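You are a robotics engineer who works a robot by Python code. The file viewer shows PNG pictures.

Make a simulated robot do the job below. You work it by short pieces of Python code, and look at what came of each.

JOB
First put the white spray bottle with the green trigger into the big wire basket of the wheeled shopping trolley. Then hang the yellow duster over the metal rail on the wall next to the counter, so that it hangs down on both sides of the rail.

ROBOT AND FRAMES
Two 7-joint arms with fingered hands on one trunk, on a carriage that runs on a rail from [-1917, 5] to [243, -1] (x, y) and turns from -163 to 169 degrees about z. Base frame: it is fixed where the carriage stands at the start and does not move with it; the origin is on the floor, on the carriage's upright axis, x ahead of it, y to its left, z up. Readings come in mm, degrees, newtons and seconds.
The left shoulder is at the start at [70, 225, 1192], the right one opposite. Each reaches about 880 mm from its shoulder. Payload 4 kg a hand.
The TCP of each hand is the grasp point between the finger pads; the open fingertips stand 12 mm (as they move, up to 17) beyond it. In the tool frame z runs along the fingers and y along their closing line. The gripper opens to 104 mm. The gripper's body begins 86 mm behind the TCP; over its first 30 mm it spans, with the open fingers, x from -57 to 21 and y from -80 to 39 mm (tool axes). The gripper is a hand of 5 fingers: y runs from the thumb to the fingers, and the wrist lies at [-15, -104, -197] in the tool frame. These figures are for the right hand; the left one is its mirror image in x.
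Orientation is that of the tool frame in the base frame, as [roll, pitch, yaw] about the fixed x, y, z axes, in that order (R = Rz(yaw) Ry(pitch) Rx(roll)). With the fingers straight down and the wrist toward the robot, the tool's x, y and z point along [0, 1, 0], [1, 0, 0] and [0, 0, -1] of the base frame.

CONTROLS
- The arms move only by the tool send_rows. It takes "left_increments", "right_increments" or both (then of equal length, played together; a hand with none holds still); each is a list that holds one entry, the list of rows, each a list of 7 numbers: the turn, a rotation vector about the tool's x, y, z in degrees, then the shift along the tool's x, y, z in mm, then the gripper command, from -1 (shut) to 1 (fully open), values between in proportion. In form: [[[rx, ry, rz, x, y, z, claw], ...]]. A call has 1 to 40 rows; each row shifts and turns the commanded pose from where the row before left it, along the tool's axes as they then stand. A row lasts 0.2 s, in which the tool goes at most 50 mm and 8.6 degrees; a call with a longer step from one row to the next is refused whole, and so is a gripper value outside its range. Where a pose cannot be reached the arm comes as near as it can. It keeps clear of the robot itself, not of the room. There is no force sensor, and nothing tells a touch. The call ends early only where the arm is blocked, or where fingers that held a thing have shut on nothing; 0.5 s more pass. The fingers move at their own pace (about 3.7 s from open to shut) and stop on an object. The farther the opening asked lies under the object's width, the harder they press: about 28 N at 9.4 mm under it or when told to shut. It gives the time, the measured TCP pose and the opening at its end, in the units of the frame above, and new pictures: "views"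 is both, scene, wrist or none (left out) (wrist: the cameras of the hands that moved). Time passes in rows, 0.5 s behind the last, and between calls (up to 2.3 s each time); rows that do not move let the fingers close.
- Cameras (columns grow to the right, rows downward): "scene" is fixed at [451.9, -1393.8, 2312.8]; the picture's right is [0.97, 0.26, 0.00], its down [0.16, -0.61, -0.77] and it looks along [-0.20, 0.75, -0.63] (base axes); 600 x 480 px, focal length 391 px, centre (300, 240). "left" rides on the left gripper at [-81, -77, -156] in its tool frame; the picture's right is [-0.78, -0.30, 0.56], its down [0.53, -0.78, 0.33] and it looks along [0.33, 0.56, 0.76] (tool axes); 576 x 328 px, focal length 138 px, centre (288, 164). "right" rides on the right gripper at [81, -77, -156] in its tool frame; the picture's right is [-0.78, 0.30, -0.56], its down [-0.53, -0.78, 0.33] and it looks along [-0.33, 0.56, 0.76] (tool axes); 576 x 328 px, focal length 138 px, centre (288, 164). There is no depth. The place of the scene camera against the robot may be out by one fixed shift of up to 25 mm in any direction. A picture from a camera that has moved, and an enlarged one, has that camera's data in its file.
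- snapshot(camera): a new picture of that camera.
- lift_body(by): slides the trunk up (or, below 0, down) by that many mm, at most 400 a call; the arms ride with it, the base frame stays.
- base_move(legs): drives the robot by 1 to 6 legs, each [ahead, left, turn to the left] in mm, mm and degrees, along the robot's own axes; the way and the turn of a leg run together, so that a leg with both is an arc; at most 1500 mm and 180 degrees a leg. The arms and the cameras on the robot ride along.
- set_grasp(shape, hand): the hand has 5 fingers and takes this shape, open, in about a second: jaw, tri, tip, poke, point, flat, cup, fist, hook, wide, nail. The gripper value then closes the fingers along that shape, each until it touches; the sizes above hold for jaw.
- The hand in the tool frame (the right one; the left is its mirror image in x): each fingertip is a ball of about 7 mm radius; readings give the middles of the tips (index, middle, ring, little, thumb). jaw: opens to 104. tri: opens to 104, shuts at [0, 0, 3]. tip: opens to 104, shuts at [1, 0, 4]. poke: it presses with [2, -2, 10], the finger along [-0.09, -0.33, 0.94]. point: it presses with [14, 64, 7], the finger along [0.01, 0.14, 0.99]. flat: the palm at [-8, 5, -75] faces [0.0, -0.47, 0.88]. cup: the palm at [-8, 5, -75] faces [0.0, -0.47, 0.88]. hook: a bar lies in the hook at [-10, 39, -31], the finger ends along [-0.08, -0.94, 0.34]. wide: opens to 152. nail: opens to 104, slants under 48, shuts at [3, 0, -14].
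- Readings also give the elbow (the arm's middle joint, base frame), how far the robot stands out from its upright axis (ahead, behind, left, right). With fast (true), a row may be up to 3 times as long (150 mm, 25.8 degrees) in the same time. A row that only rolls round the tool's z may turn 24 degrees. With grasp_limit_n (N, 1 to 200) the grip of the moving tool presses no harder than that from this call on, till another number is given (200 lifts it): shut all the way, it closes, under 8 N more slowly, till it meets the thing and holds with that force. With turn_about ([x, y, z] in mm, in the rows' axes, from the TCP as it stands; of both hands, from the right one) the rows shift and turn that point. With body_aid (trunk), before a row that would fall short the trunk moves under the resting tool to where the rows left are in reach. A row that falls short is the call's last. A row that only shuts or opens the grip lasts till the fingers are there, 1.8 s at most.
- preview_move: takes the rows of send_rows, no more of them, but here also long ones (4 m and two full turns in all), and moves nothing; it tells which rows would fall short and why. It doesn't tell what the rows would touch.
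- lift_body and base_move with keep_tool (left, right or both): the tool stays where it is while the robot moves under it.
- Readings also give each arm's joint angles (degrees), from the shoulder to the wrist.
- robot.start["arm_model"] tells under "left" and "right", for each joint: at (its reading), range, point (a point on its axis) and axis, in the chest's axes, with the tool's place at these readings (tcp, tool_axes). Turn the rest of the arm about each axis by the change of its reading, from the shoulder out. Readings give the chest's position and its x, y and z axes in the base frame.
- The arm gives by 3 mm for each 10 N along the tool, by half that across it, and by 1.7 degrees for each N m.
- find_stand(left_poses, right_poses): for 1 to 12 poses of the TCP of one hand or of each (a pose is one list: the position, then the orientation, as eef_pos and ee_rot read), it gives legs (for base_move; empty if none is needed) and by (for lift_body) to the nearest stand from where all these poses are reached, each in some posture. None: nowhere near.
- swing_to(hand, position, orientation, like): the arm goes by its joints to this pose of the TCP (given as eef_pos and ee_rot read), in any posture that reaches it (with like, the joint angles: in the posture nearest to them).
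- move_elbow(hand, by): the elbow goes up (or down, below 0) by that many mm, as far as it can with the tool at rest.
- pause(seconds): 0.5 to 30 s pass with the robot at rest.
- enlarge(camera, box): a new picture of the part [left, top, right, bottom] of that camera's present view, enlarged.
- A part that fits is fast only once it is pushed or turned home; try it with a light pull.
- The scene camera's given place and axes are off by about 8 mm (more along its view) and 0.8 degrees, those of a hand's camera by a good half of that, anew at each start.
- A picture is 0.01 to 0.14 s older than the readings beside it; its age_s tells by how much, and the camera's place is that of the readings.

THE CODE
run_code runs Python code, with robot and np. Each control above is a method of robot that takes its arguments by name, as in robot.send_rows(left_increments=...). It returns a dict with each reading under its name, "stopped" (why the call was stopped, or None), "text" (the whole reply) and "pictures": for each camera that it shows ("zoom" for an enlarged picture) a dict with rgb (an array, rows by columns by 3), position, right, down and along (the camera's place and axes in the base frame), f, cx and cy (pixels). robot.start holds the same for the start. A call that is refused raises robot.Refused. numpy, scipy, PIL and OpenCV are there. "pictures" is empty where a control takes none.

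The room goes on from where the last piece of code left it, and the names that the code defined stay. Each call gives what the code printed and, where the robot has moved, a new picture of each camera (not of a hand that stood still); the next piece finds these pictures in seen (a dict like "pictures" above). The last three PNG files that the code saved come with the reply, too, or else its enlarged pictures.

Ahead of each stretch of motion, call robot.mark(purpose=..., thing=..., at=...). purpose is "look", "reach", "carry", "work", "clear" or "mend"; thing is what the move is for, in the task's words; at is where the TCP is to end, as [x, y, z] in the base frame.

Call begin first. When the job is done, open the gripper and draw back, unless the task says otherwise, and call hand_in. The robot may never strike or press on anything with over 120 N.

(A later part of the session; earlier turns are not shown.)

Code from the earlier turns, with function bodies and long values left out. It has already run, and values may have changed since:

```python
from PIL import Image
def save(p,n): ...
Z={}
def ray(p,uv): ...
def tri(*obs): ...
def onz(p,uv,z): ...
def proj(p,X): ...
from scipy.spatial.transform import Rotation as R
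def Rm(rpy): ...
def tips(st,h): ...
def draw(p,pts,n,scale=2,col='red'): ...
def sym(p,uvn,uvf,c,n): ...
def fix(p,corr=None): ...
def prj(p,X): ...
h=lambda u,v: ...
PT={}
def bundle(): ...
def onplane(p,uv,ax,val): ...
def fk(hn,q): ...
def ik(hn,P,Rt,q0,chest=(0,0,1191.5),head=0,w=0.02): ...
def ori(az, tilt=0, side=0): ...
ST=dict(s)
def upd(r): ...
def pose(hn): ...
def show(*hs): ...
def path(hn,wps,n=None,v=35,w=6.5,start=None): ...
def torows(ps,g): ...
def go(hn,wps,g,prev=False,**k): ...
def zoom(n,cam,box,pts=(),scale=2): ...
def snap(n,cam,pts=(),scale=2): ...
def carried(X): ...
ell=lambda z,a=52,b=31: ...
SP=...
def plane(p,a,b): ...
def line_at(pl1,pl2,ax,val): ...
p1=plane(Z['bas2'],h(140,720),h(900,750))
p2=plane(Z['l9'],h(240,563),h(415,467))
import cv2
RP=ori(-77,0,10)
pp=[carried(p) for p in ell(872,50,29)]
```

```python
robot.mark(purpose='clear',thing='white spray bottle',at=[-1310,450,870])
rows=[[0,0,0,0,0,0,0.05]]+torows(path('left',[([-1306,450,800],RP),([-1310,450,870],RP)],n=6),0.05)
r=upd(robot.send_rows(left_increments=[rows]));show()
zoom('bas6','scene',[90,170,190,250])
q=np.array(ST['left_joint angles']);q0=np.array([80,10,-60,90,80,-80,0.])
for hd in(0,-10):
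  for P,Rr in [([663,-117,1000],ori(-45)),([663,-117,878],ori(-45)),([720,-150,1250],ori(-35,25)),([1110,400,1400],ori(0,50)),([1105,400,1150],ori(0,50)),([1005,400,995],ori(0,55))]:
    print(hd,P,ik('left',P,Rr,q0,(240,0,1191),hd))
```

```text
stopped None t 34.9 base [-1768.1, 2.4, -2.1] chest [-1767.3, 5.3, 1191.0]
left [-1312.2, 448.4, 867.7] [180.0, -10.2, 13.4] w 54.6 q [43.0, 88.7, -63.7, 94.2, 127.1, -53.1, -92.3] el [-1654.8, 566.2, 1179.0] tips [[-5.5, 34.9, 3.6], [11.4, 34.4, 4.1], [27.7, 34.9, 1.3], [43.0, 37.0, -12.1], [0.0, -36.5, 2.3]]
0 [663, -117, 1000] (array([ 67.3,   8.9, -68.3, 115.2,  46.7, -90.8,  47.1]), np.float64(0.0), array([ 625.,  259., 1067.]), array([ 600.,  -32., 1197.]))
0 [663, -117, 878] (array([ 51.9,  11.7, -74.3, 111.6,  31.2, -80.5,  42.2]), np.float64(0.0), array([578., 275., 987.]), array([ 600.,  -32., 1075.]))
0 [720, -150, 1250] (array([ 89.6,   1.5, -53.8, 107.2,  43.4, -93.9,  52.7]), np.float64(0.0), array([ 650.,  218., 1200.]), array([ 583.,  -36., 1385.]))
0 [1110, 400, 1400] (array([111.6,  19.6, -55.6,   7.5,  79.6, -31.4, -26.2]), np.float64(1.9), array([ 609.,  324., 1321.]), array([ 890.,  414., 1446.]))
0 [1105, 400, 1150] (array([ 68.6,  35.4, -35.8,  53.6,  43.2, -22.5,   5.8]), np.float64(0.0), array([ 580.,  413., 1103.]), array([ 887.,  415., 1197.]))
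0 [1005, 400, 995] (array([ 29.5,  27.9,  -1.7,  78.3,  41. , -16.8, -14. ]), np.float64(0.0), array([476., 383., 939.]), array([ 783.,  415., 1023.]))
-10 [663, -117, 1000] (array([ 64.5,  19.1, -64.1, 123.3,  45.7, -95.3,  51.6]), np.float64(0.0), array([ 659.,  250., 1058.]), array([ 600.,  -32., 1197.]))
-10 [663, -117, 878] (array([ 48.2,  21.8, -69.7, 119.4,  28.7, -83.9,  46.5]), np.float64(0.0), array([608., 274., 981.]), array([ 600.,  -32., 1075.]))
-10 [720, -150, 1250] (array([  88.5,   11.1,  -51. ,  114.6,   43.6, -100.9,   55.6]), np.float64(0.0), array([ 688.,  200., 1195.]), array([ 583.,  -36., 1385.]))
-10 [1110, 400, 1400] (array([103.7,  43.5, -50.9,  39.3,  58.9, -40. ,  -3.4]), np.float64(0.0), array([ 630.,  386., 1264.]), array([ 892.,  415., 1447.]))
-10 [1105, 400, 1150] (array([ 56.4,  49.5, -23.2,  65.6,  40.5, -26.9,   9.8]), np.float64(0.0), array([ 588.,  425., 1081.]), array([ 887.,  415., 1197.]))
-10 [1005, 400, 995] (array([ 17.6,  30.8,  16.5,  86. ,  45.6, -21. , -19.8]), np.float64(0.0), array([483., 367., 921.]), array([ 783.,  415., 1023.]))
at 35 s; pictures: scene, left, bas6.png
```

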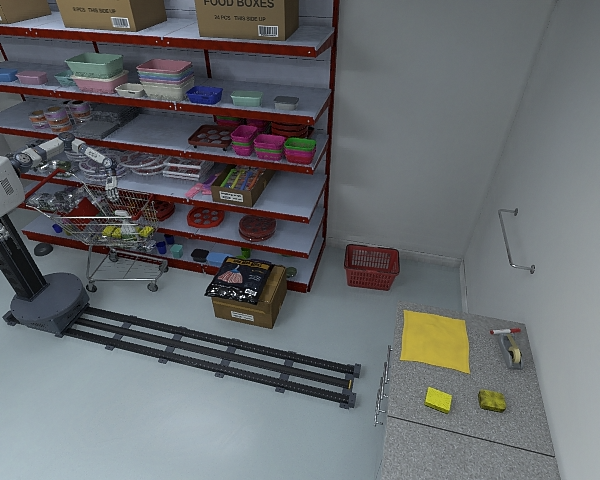

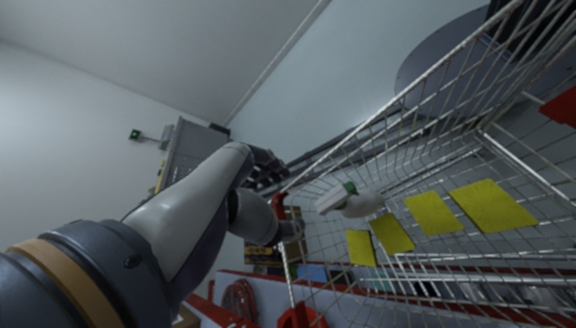

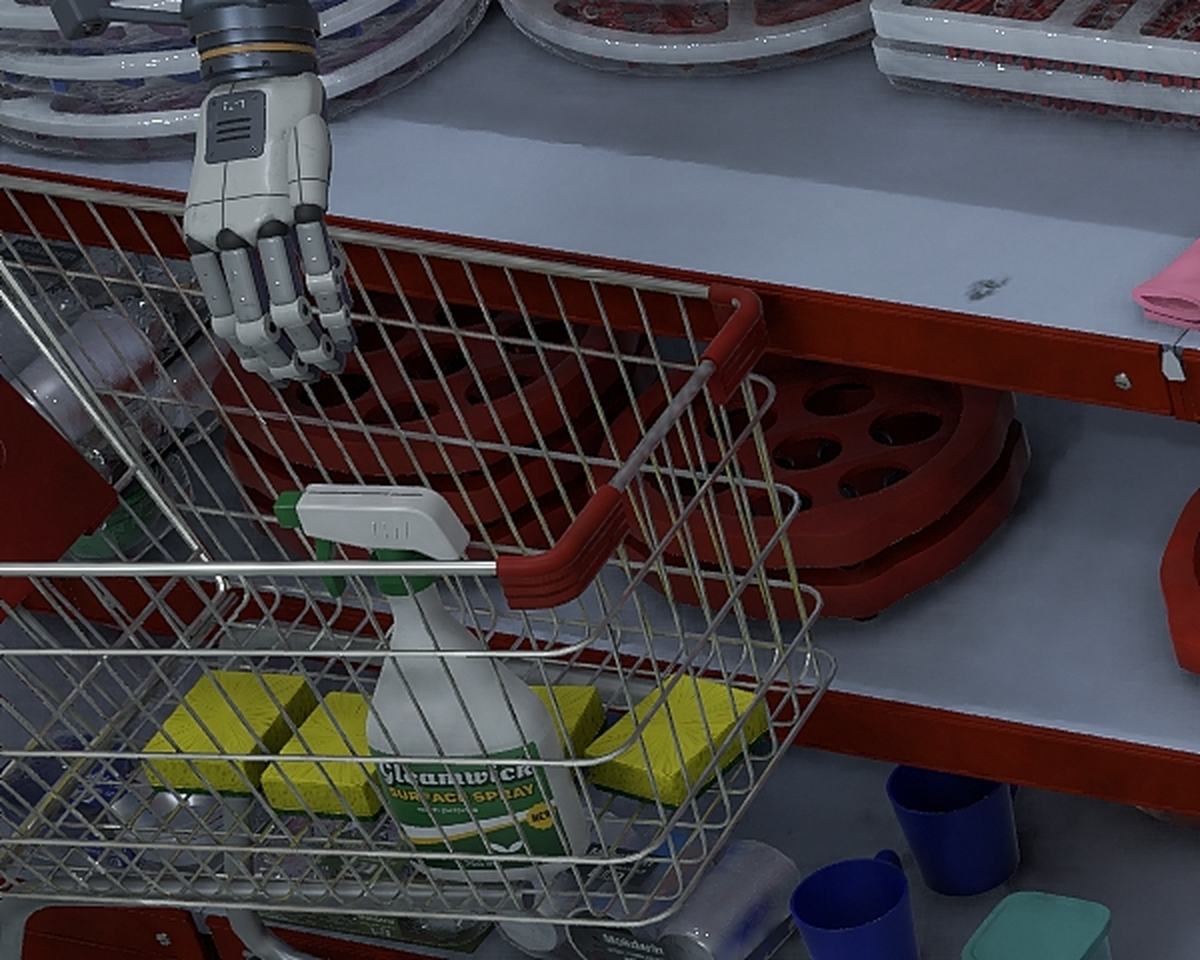

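```python
robot.mark(purpose='reach',thing='yellow duster',at=[663,-117,878])
hd=-1.7;Rb=R.from_euler('z',hd,degrees=True).as_matrix()
Pt=np.array([-1768,4,0])+Rb@np.array([437,-42,960])
wps=[([-1310,260,930],ori(-62,0,6)),(Pt,ori(-35+hd))]
go('left',wps,1,prev=True,v=42)
n=len(path('left',wps,v=42))-1
r=go('left',wps,np.linspace(0.1,0.8,n),v=42)
if not r['stopped']:
    upd(robot.base_move(legs=[[1000,35,0],[1000,105,-8]]));show('left','right')
pp=[PT[k] for k in ['FL','FR','NR','NL','cFL']]
snap('l13','left',pp)
```

```text
15 every row is in reach
left fingertips at the last pose, as now bent (base frame): [[-1307.0, -75.0, 954.0], [-1298.0, -61.0, 954.0], [-1287.0, -48.0, 957.0], [-1276.0, -37.0, 970.0], [-1361.0, -28.0, 955.0]]
stopped None t 38.3 base [-1768.2, 2.3, -2.1] chest [-1767.8, 5.8, 1191.3]
left [-1331.0, -49.1, 958.5] [-179.6, -0.2, 53.6] w 93.8 q [64.4, 22.1, -71.6, 122.9, 42.6, -88.7, 54.4] el [-1394.6, 328.2, 1055.0] tips [[-6.4, 54.4, 4.1], [10.2, 54.4, 4.1], [28.3, 55.2, -0.4], [43.5, 53.5, -17.6], [-0.1, -54.9, 3.6]]
stopped None t 48.6 base [243.2, 1.5, -11.9] chest [243.0, -0.4, 1189.5]
left [660.9, -130.4, 960.3] [-179.8, -0.3, 43.3] w 93.8 q [64.4, 22.2, -71.5, 122.9, 42.7, -88.6, 54.3] el [666.3, 254.7, 1055.9] tips [[-6.4, 54.4, 4.1], [10.2, 54.4, 4.1], [28.3, 55.2, -0.4], [43.5, 53.5, -17.6], [-0.1, -54.9, 3.6]]
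right [670.6, -454.8, 1191.4] [179.9, 0.0, 78.0] w 103.6 q [76.4, 63.1, -34.3, 108.3, -107.3, 103.9, -147.4] el [363.9, -558.8, 1164.6] tips [[6.2, 57.9, 3.0], [-11.3, 59.6, 4.1], [-28.0, 59.2, -0.4], [-43.1, 56.8, -18.8], [0.3, -58.9, 2.5]]
at 49 s; pictures: scene, right, left, l13.png
```

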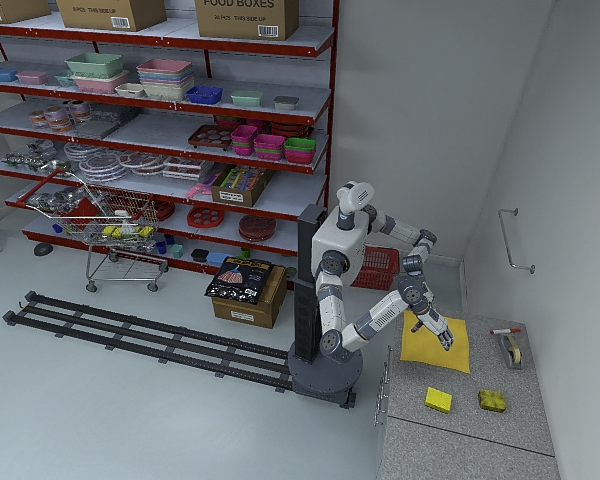

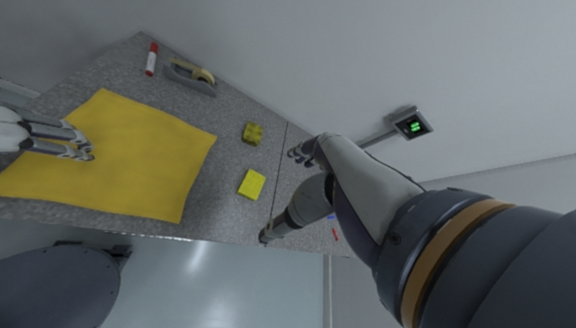

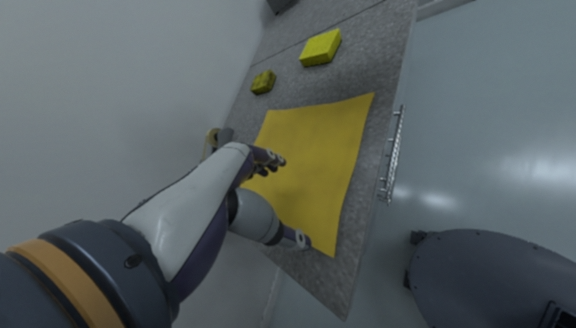

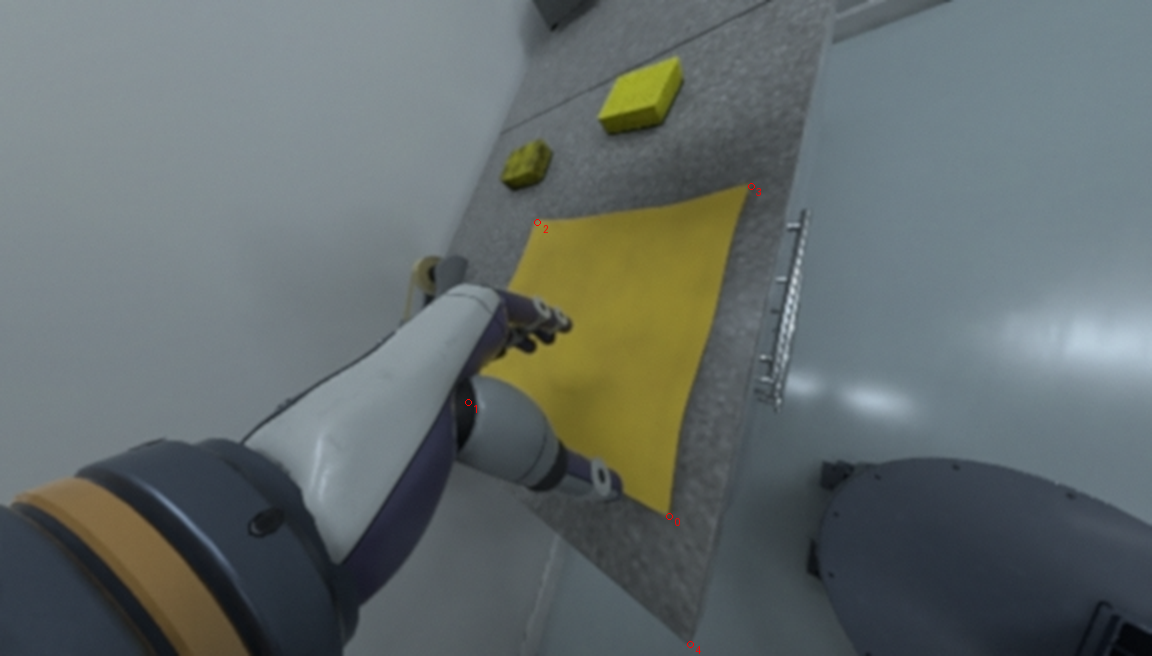

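```python
RD=ori(-45)
r=go('left',[([666,-120,900],RD),([666,-120,879],RD)],0.8,n=7)
pp=[PT[k] for k in ['FL','NL','cFL']]+list(tips(ST,'left'))
zoom('l14','left',[230,120,420,300],pp)
zoom('r14','right',[0,80,180,220],pp)
```

```text
stopped None t 50.5 base [243.3, 1.5, -11.9] chest [242.4, -1.1, 1189.7]
left [670.0, -121.7, 882.7] [179.5, -0.2, 45.0] w 93.1 q [56.0, 25.4, -76.7, 120.4, 31.5, -80.7, 54.3] el [643.7, 274.6, 1017.2] tips [[-6.4, 54.4, 4.1], [10.2, 54.4, 4.1], [28.3, 55.2, -0.4], [43.5, 53.5, -17.6], [1.5, -55.6, 2.9]]
at 51 s; pictures: scene, left, l14.png, r14.png
```

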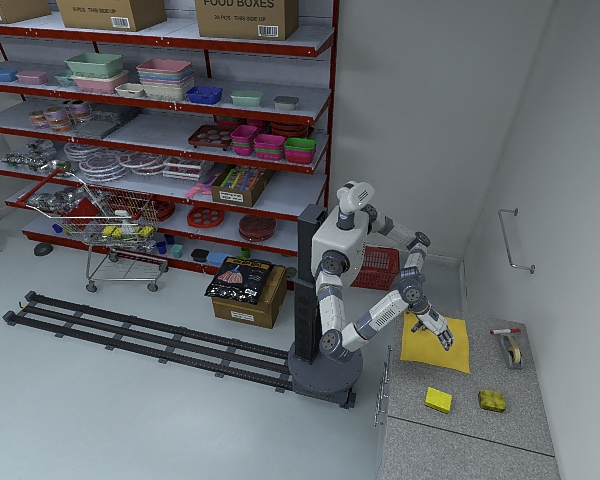

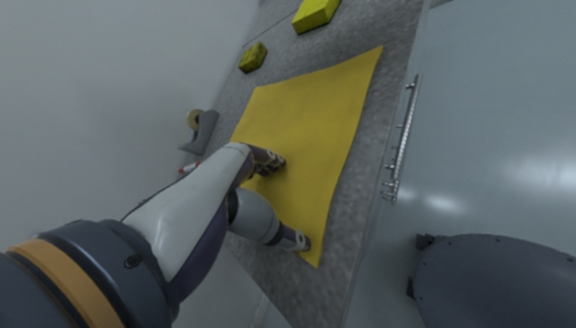

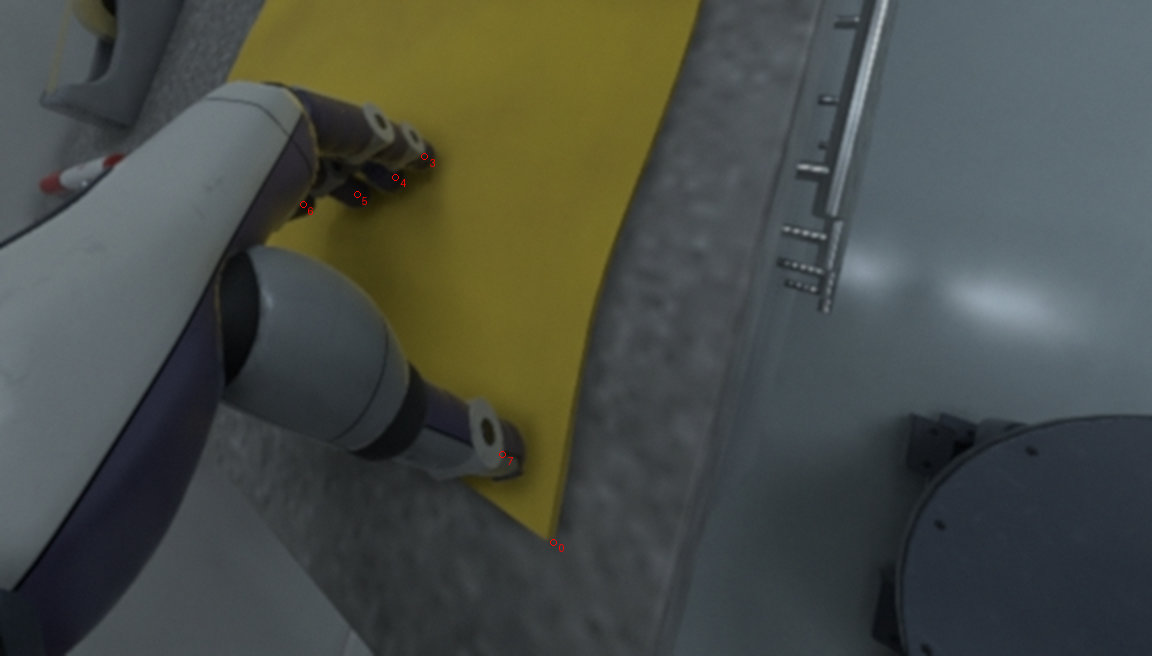

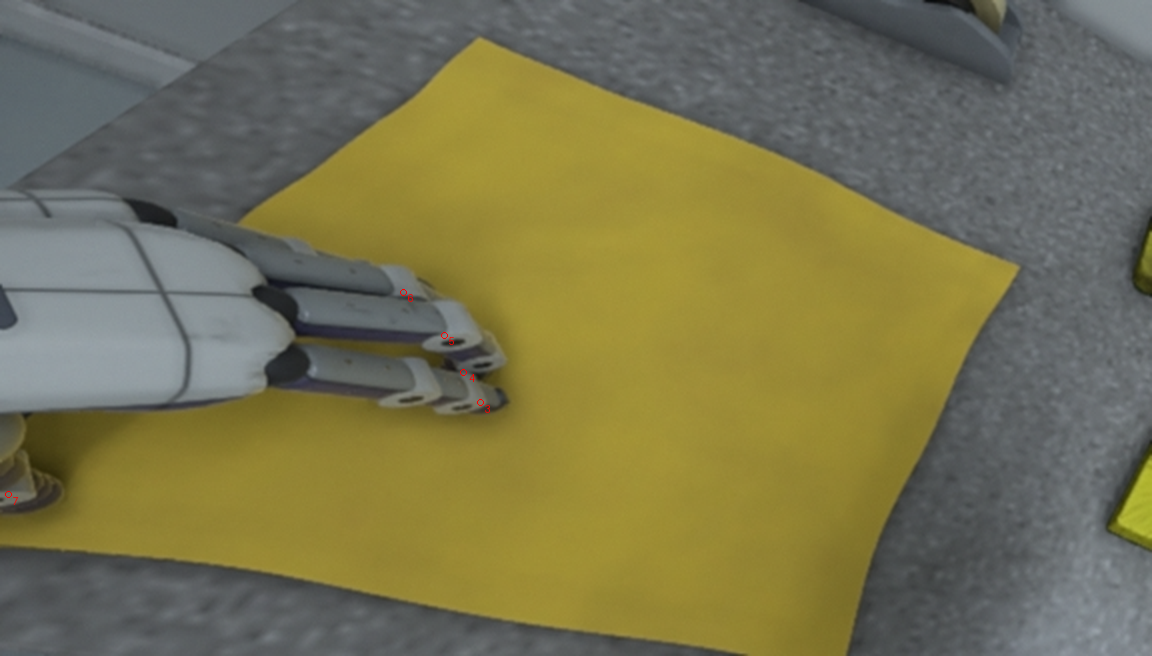

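```python
r=upd(robot.send_rows(left_increments=[[[0,0,0,0,0,0,-1]]*3]));show()
pp=[PT[k] for k in ['FL','NL','cFL']]+list(tips(ST,'left'))
zoom('l15','left',[230,120,420,300],pp)
zoom('r15','right',[0,80,180,220],pp)
```

```text
stopped None t 55.4 base [243.3, 1.5, -11.9] chest [242.0, -1.0, 1189.6]
left [669.3, -121.1, 885.3] [179.7, -0.2, 45.0] w 0.1 q [56.2, 25.3, -76.6, 120.5, 31.9, -80.9, 54.3] el [642.9, 273.9, 1019.2] tips [[-5.4, 3.1, 3.6], [11.5, 3.7, 4.2], [26.4, -1.6, 1.9], [43.9, 2.5, -12.1], [0.2, -12.5, 3.0]]
at 56 s; pictures: scene, left, l15.png, r15.png
```

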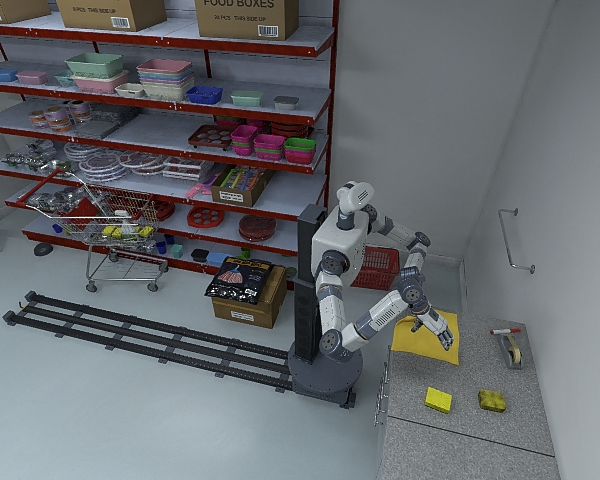

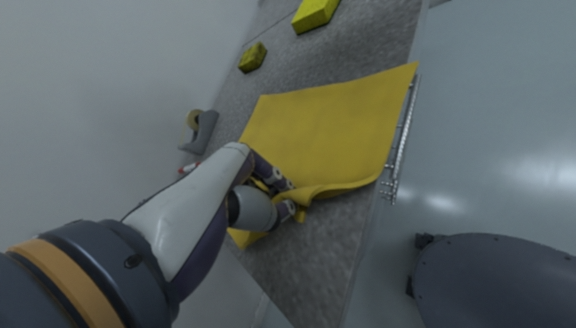

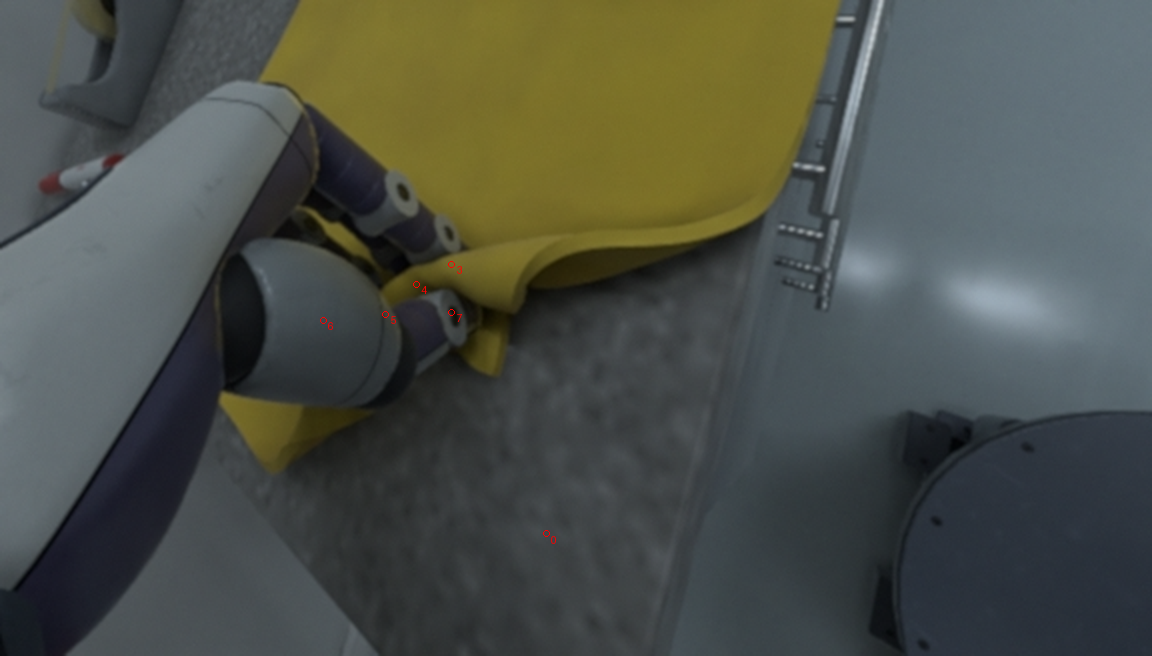

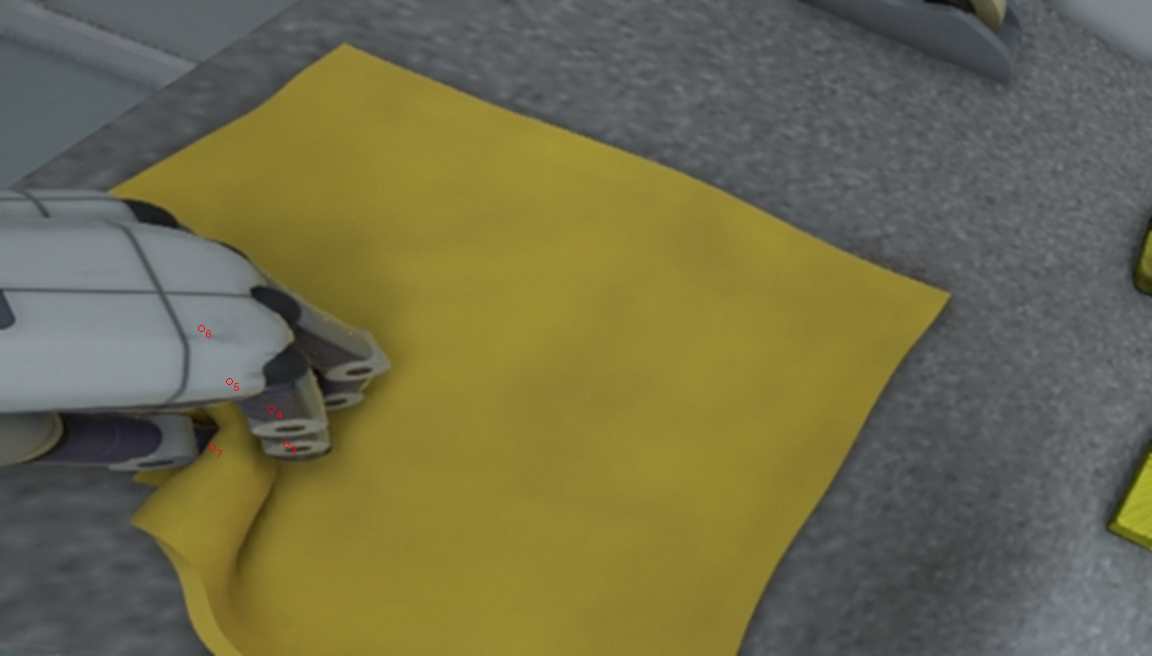

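```python
robot.mark(purpose='carry',thing='yellow duster',at=[1005,410,1000])
wps=[([680,-128,950],ori(-45)),([760,-140,1215],ori(-35,15))]
go('left',wps,-1,prev=True,v=28)
r=go('left',wps,-1,v=28)
zoom('s16','scene',[370,230,510,370])
snap('r16','right');snap('l16','left')
```

```text
15 every row is in reach
left fingertips at the last pose, as now bent (base frame): [[761.0, -147.0, 1203.0], [772.0, -133.0, 1203.0], [777.0, -117.0, 1205.0], [786.0, -103.0, 1218.0], [753.0, -133.0, 1200.0]]
stopped None t 59.0 base [243.4, 1.5, -11.9] chest [244.7, -0.9, 1190.0]
left [763.3, -139.0, 1206.3] [165.3, 0.4, 54.9] w 0.1 q [87.5, 17.1, -53.9, 108.2, 51.9, -97.3, 52.1] el [699.5, 220.5, 1188.1] tips [[-7.1, 3.3, 4.3], [12.0, 5.4, 4.6], [26.4, -1.6, 1.9], [43.9, 2.5, -12.1], [1.6, -11.9, 2.7]]
at 60 s; pictures: scene, left, s16.png, r16.png, l16.png
```

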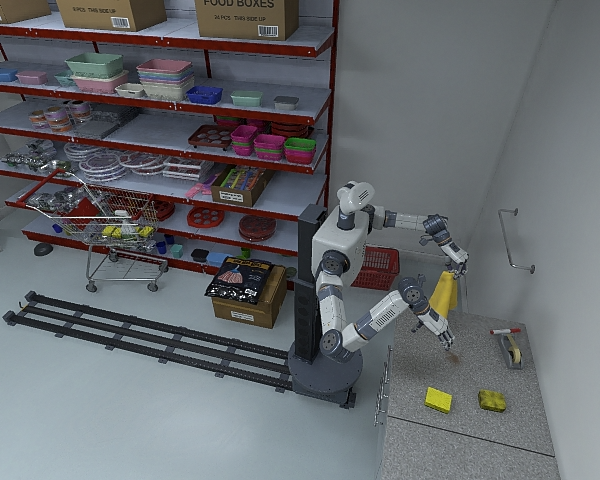

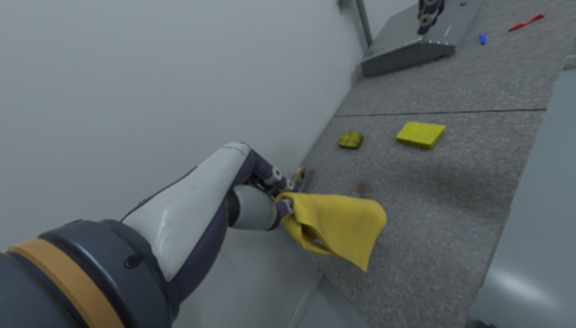

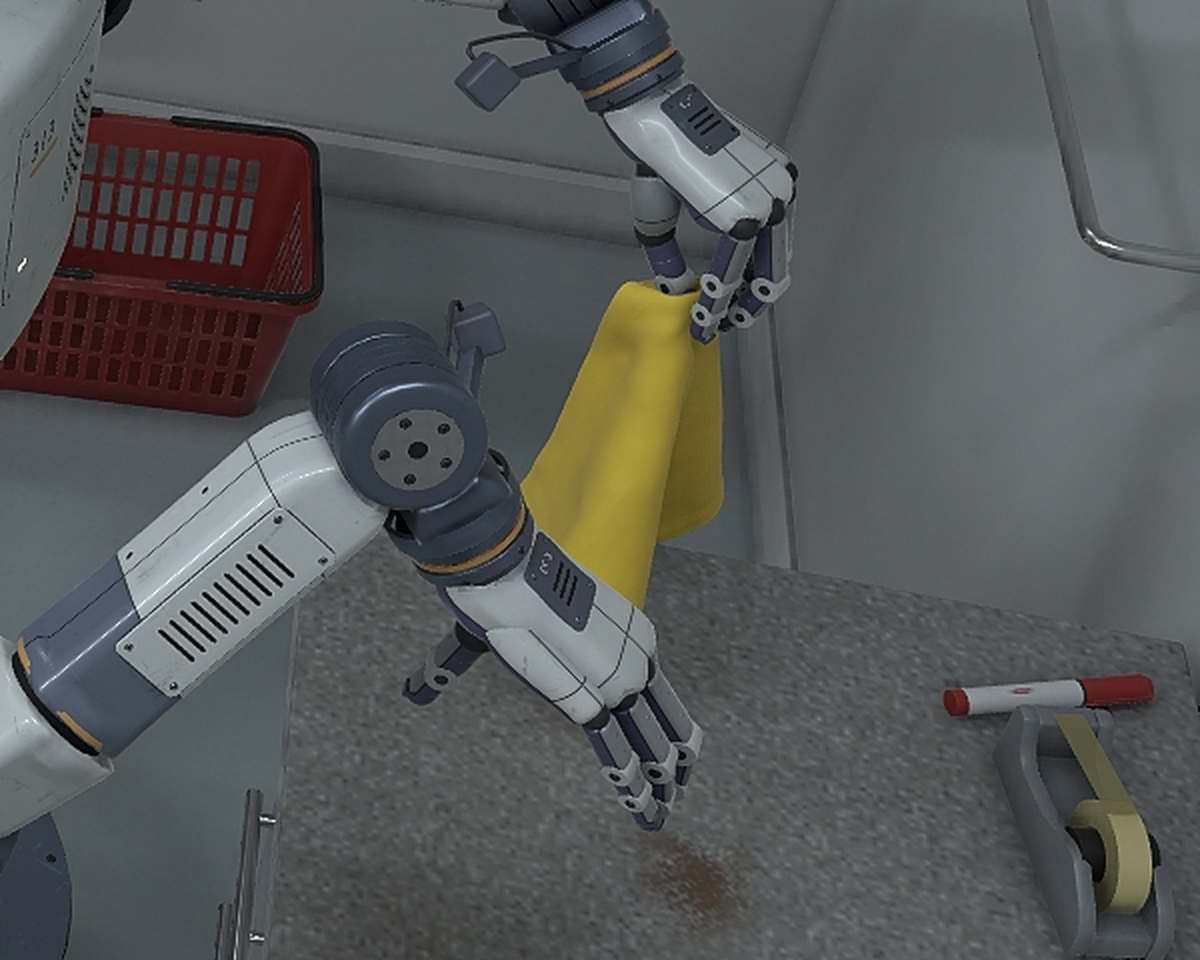

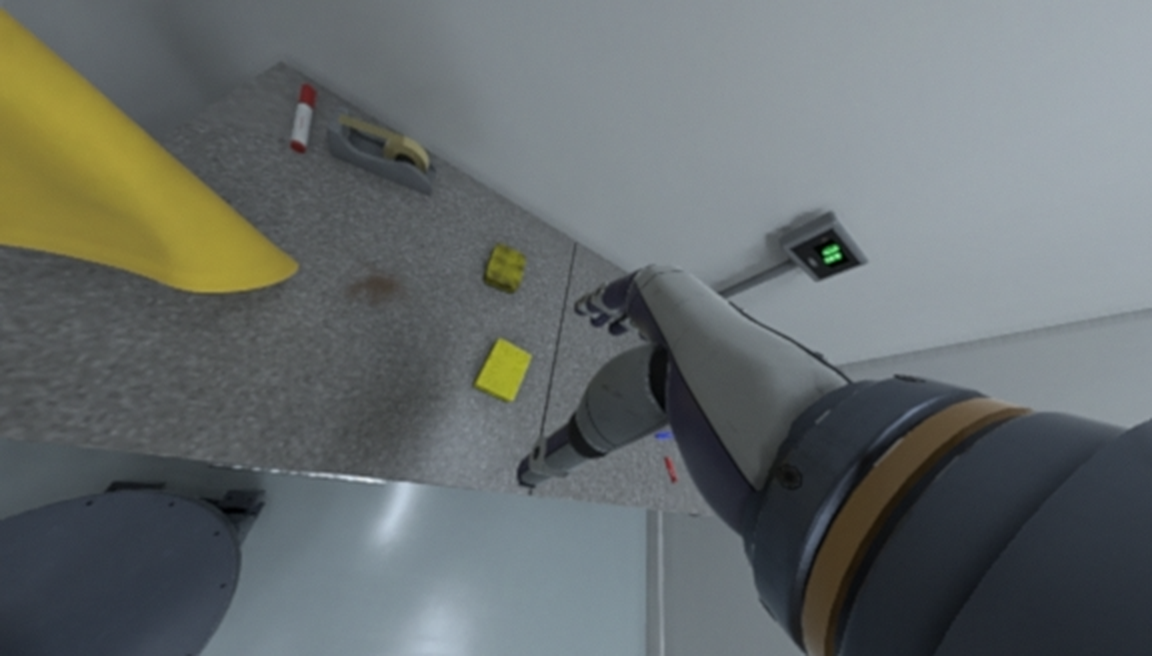

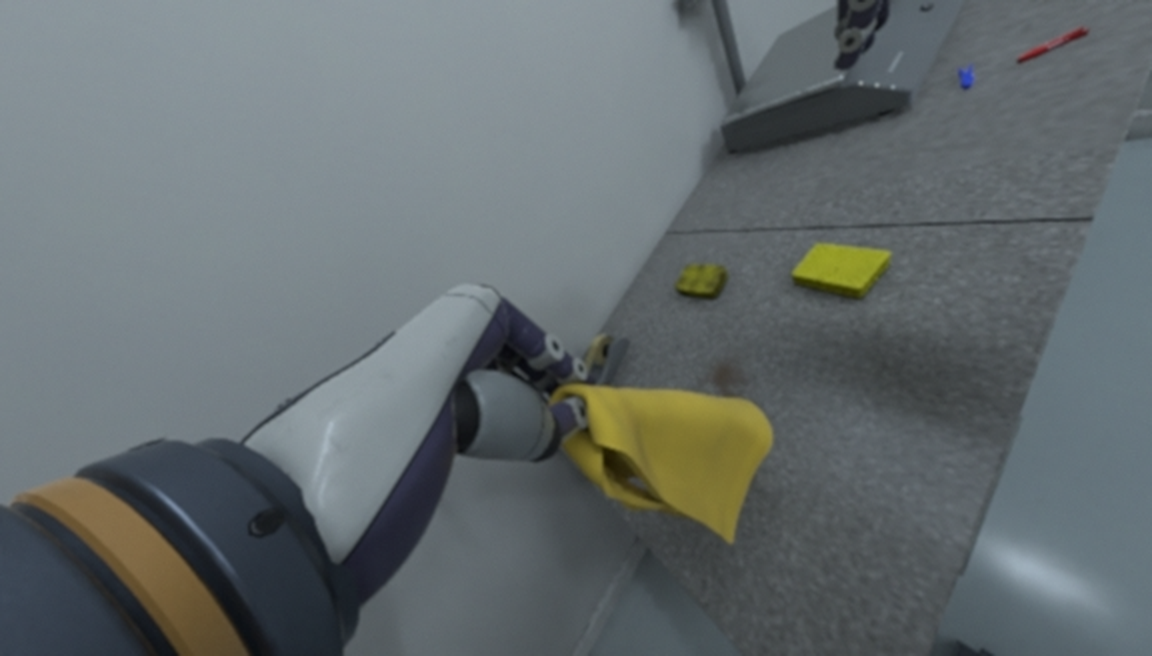

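```python
zoom('l17','left',[260,165,420,285])
for z in (900,950,1000):
    print(z,'L',[onplane(Z['l16'],h(*uv),2,z)[:2].tolist() for uv in [(731,543),(772,435),(750,402),(700,392),(630,507),(665,510)]])
    print(z,'R',[onplane(Z['r16'],h(*uv),2,z)[:2].tolist() for uv in [(298,266),(200,292),(100,262),(0,245)]])
    print(z,'S',[onplane(Z['s16'],h(*uv),2,z)[:2].tolist() for uv in [(720,512),(660,543),(645,605),(522,482)]])
def ymask(p):
    a=np.array(p['rgb']).astype(int);return (a[...,0]-a[...,2]>25)&(a[...,1]-a[...,2]>15)&(a[...,0]>=a[...,1])
def inmask(p,X,default=True):
    q=fix(p);v=X-q['position'];z=v@q['along'];u=q['cx']+q['f']*(v@q['right'])/z;w=q['cy']+q['f']*(v@q['down'])/z
    m=cv2.morphologyEx(ymask(p).astype(np.uint8),cv2.MORPH_CLOSE,np.ones((9,9),np.uint8));H,W=m.shape;ok=(u>=0)&(u<W)&(w>=0)&(w<H)&(z>0)
    out=np.full(len(X),default);out[ok]=m[w[ok].astype(int),u[ok].astype(int)]>0;return out
def hull(ps,c,zs,n):
    xs=np.arange(-150,150)+c[0];ys=c[1]-np.arange(-150,150);X,Y=np.meshgrid(xs,ys);ims=[]
    for z in zs:
        P=np.c_[X.ravel(),Y.ravel(),np.full(X.size,z)];im=np.zeros((300,300,3),np.uint8)
        for i,p in enumerate(ps): im[...,i]=inmask(p,P).reshape(300,300)*220
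        im[::50]=90;im[:,::50]=90;cv2.putText(im,str(z),(5,20),0,.6,(255,255,255),1);ims.append(im)
    Image.fromarray(np.vstack([np.hstack(ims[:4]),np.hstack(ims[4:])])).save(n)
hull([Z['l17'],Z['r16'],Z['s16']],pose('left')[0],[1150,1100,1050,1020,990,960,930,900],'hull.png')
```

```text
900 L [[727.2, -88.7], [739.3, -225.6], [778.3, -254.2], [846.0, -237.3], [851.3, -32.9], [807.0, -64.8]]
900 R [[808.8, -202.1], [740.3, -149.8], [741.0, -80.2], [730.4, -30.4]]
900 S [[857.3, 6.6], [815.8, -33.1], [804.0, -92.0], [723.4, 0.6]]
950 L [[716.2, -95.4], [727.0, -216.5], [761.5, -241.9], [821.4, -226.9], [826.1, -46.0], [786.9, -74.2]]
950 R [[787.0, -220.6], [726.1, -174.2], [726.7, -112.3], [717.3, -68.1]]
950 S [[842.5, -42.4], [802.4, -80.7], [791.0, -137.6], [713.3, -48.2]]
1000 L [[705.3, -102.1], [714.7, -207.5], [744.7, -229.5], [796.8, -216.5], [800.9, -59.1], [766.8, -83.7]]
1000 R [[765.1, -239.2], [711.9, -198.6], [712.5, -144.5], [704.2, -105.9]]
1000 S [[827.6, -91.4], [789.0, -128.3], [778.1, -183.1], [703.1, -97.0]]
at 62 s; pictures: l17.png, hull.png
```

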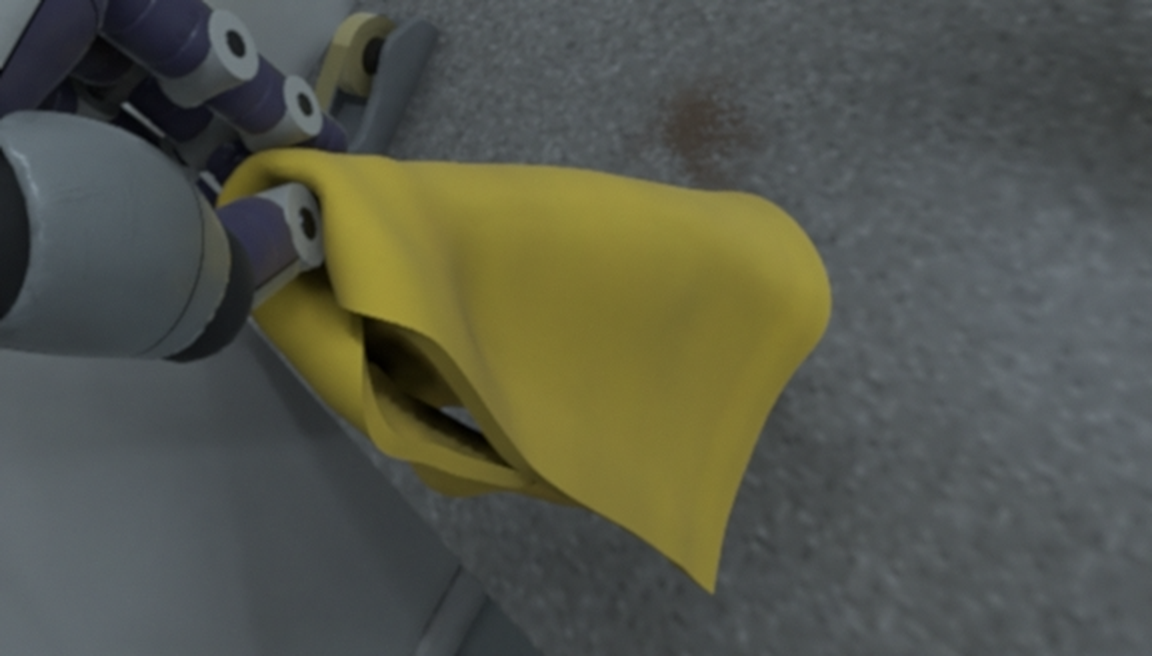

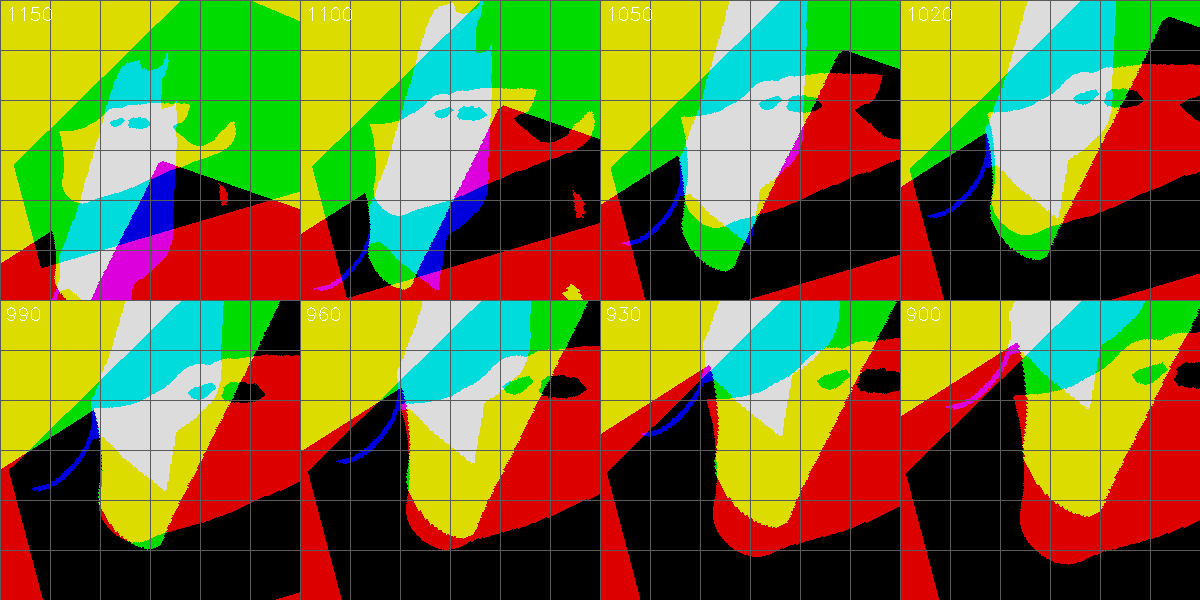

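```python
RH=ori(-8,45)
wps=[([900,100,1360],ori(-22,28)),([1112,410,1392],RH)]
rows=torows(path('left',wps+[([1125,410,1170],RH),([1040,410,1120],RH),([990,410,990],RH)],v=45),-1);print(robot.preview_move(left_increments=[rows])['text'])
r=go('left',wps,-1,v=30)
rail=[[1072,y,1051] for y in(200,300,400,500,600)]+[[1171,y,1051] for y in(200,300,400,500,600)]
zoom('s18','scene',[455,150,595,290],rail)
snap('l18','left',rail)
```

```text
every row is in reach
left fingertips at the last pose, as now bent (base frame): [[993.0, 403.0, 991.0], [996.0, 423.0, 991.0], [992.0, 437.0, 990.0], [987.0, 454.0, 1001.0], [983.0, 412.0, 981.0]]
stopped None t 70.1 base [243.3, 1.5, -11.9] chest [243.5, -1.2, 1187.8]
left [1110.4, 409.2, 1394.6] [135.3, -0.3, 81.9] w 0.1 q [110.0, 38.0, -30.2, 19.5, 58.9, -50.4, -31.6] el [647.5, 349.5, 1300.2] tips [[-7.3, 4.0, 5.7], [14.4, 4.0, 4.7], [26.4, -1.6, 1.9], [43.9, 2.5, -12.1], [0.6, -9.6, 3.1]]
at 71 s; pictures: scene, left, s18.png, l18.png
```

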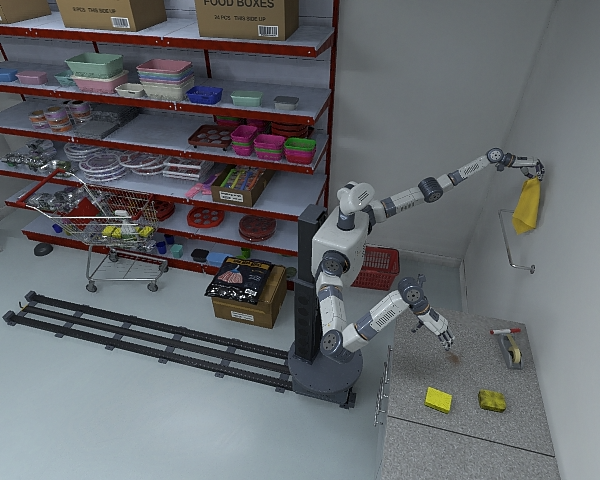

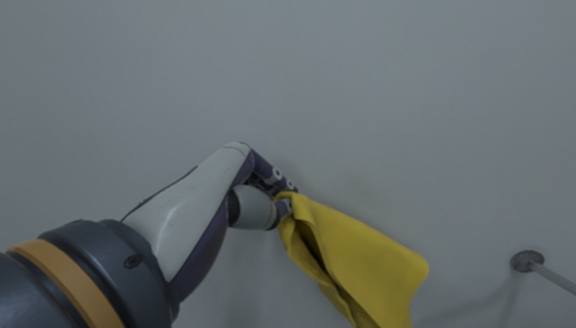

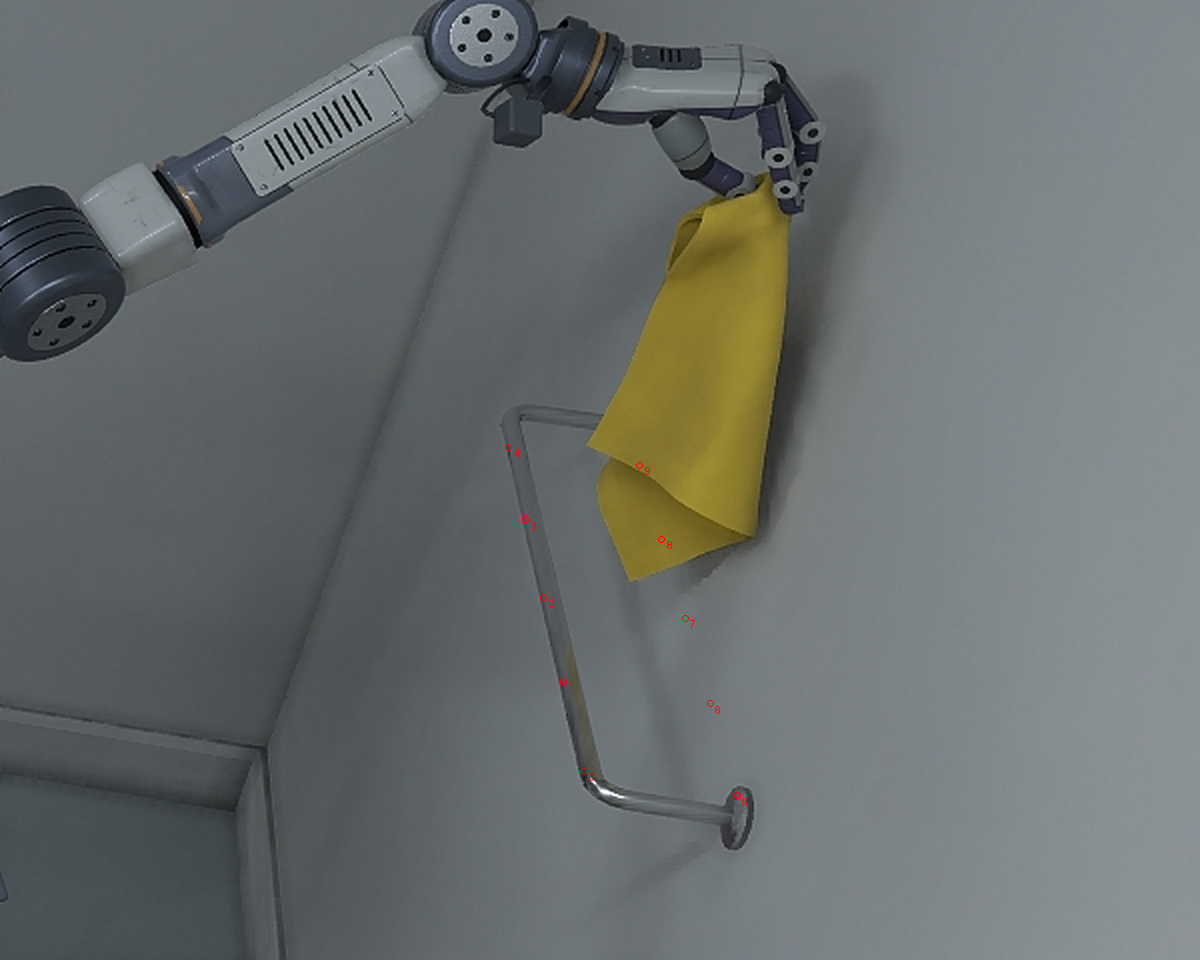

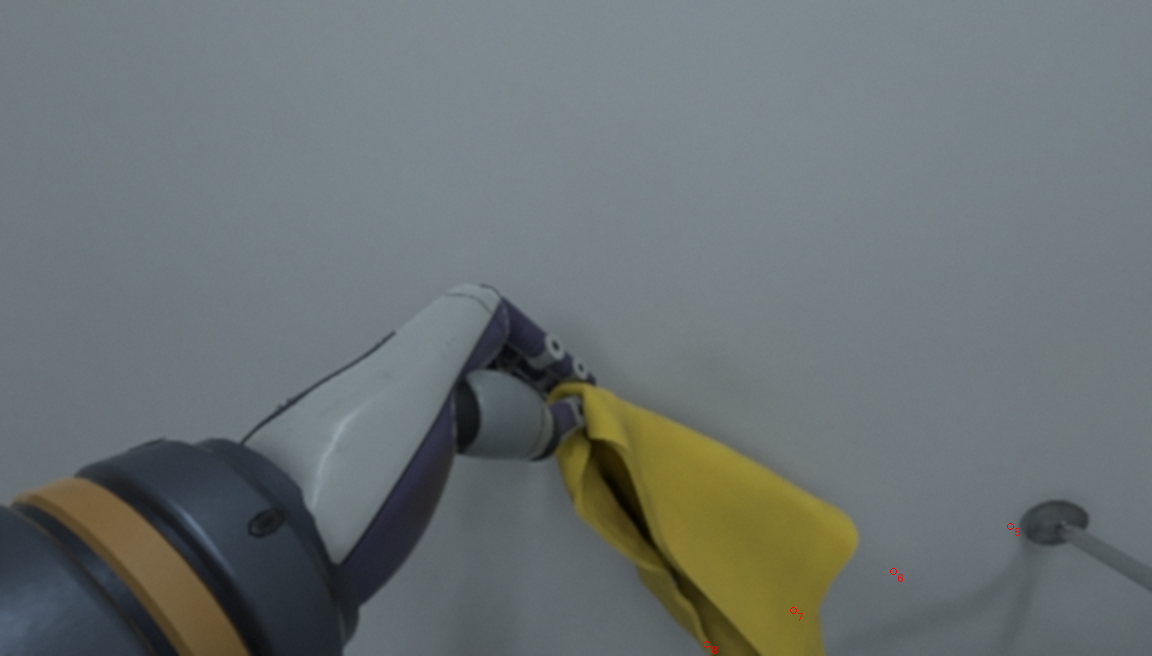

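```python
P=pose('left')[0]
for nme,uv in dict(A=(587,445),tip=(630,581),B=(756,535),C=(597,490)).items():
    print(nme,[(X.tolist(),round(np.linalg.norm(X-P))) for X in [onplane(Z['s18'],h(*uv),1,y) for y in(320,360,400,440,480)]])
print('B',tri((fix(Z['s18']),h(745,534)),(fix(Z['l18']),h(857,538))))
print('flange',tri((fix(Z['s18']),h(735,818)),(fix(Z['l18']),h(1058,524))))
print('rail',[onplane(Z['s18'],h(*uv),2,1051) for uv in[(515,450),(549,598),(586,750)]])
zoom('l19','left',[240,160,340,250]);zoom('s19','scene',[505,150,565,200])
```

```text
A [([1029.9, 320.0, 1240.9], 195), ([1043.8, 360.0, 1215.5], 197), ([1057.7, 400.0, 1190.2], 211), ([1071.7, 440.0, 1164.8], 235), ([1085.6, 480.0, 1139.5], 266)]
tip [([1093.2, 320.0, 1133.2], 277), ([1108.6, 360.0, 1105.3], 293), ([1124.0, 400.0, 1077.4], 318), ([1139.4, 440.0, 1049.5], 348), ([1154.8, 480.0, 1021.6], 382)]
B [([1157.0, 320.0, 1187.0], 231), ([1173.9, 360.0, 1160.4], 248), ([1190.8, 400.0, 1133.8], 273), ([1207.7, 440.0, 1107.1], 305), ([1224.6, 480.0, 1080.5], 342)]
C [([1047.8, 320.0, 1205.5], 218), ([1062.1, 360.0, 1179.3], 226), ([1076.5, 400.0, 1153.1], 244), ([1090.8, 440.0, 1126.9], 270), ([1105.2, 480.0, 1100.7], 302)]
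B (array([1137.8,  317.3, 1181.1]), [13.2, 13.2])
flange (array([1163.9,  175.5, 1050.4]), [1.4, 1.4])
rail [array([1076.5,  597.3, 1051. ]), array([1075.8,  400.3, 1051. ]), array([1076.6,  224.2, 1051. ])]
at 73 s; pictures: l19.png, s19.png
```

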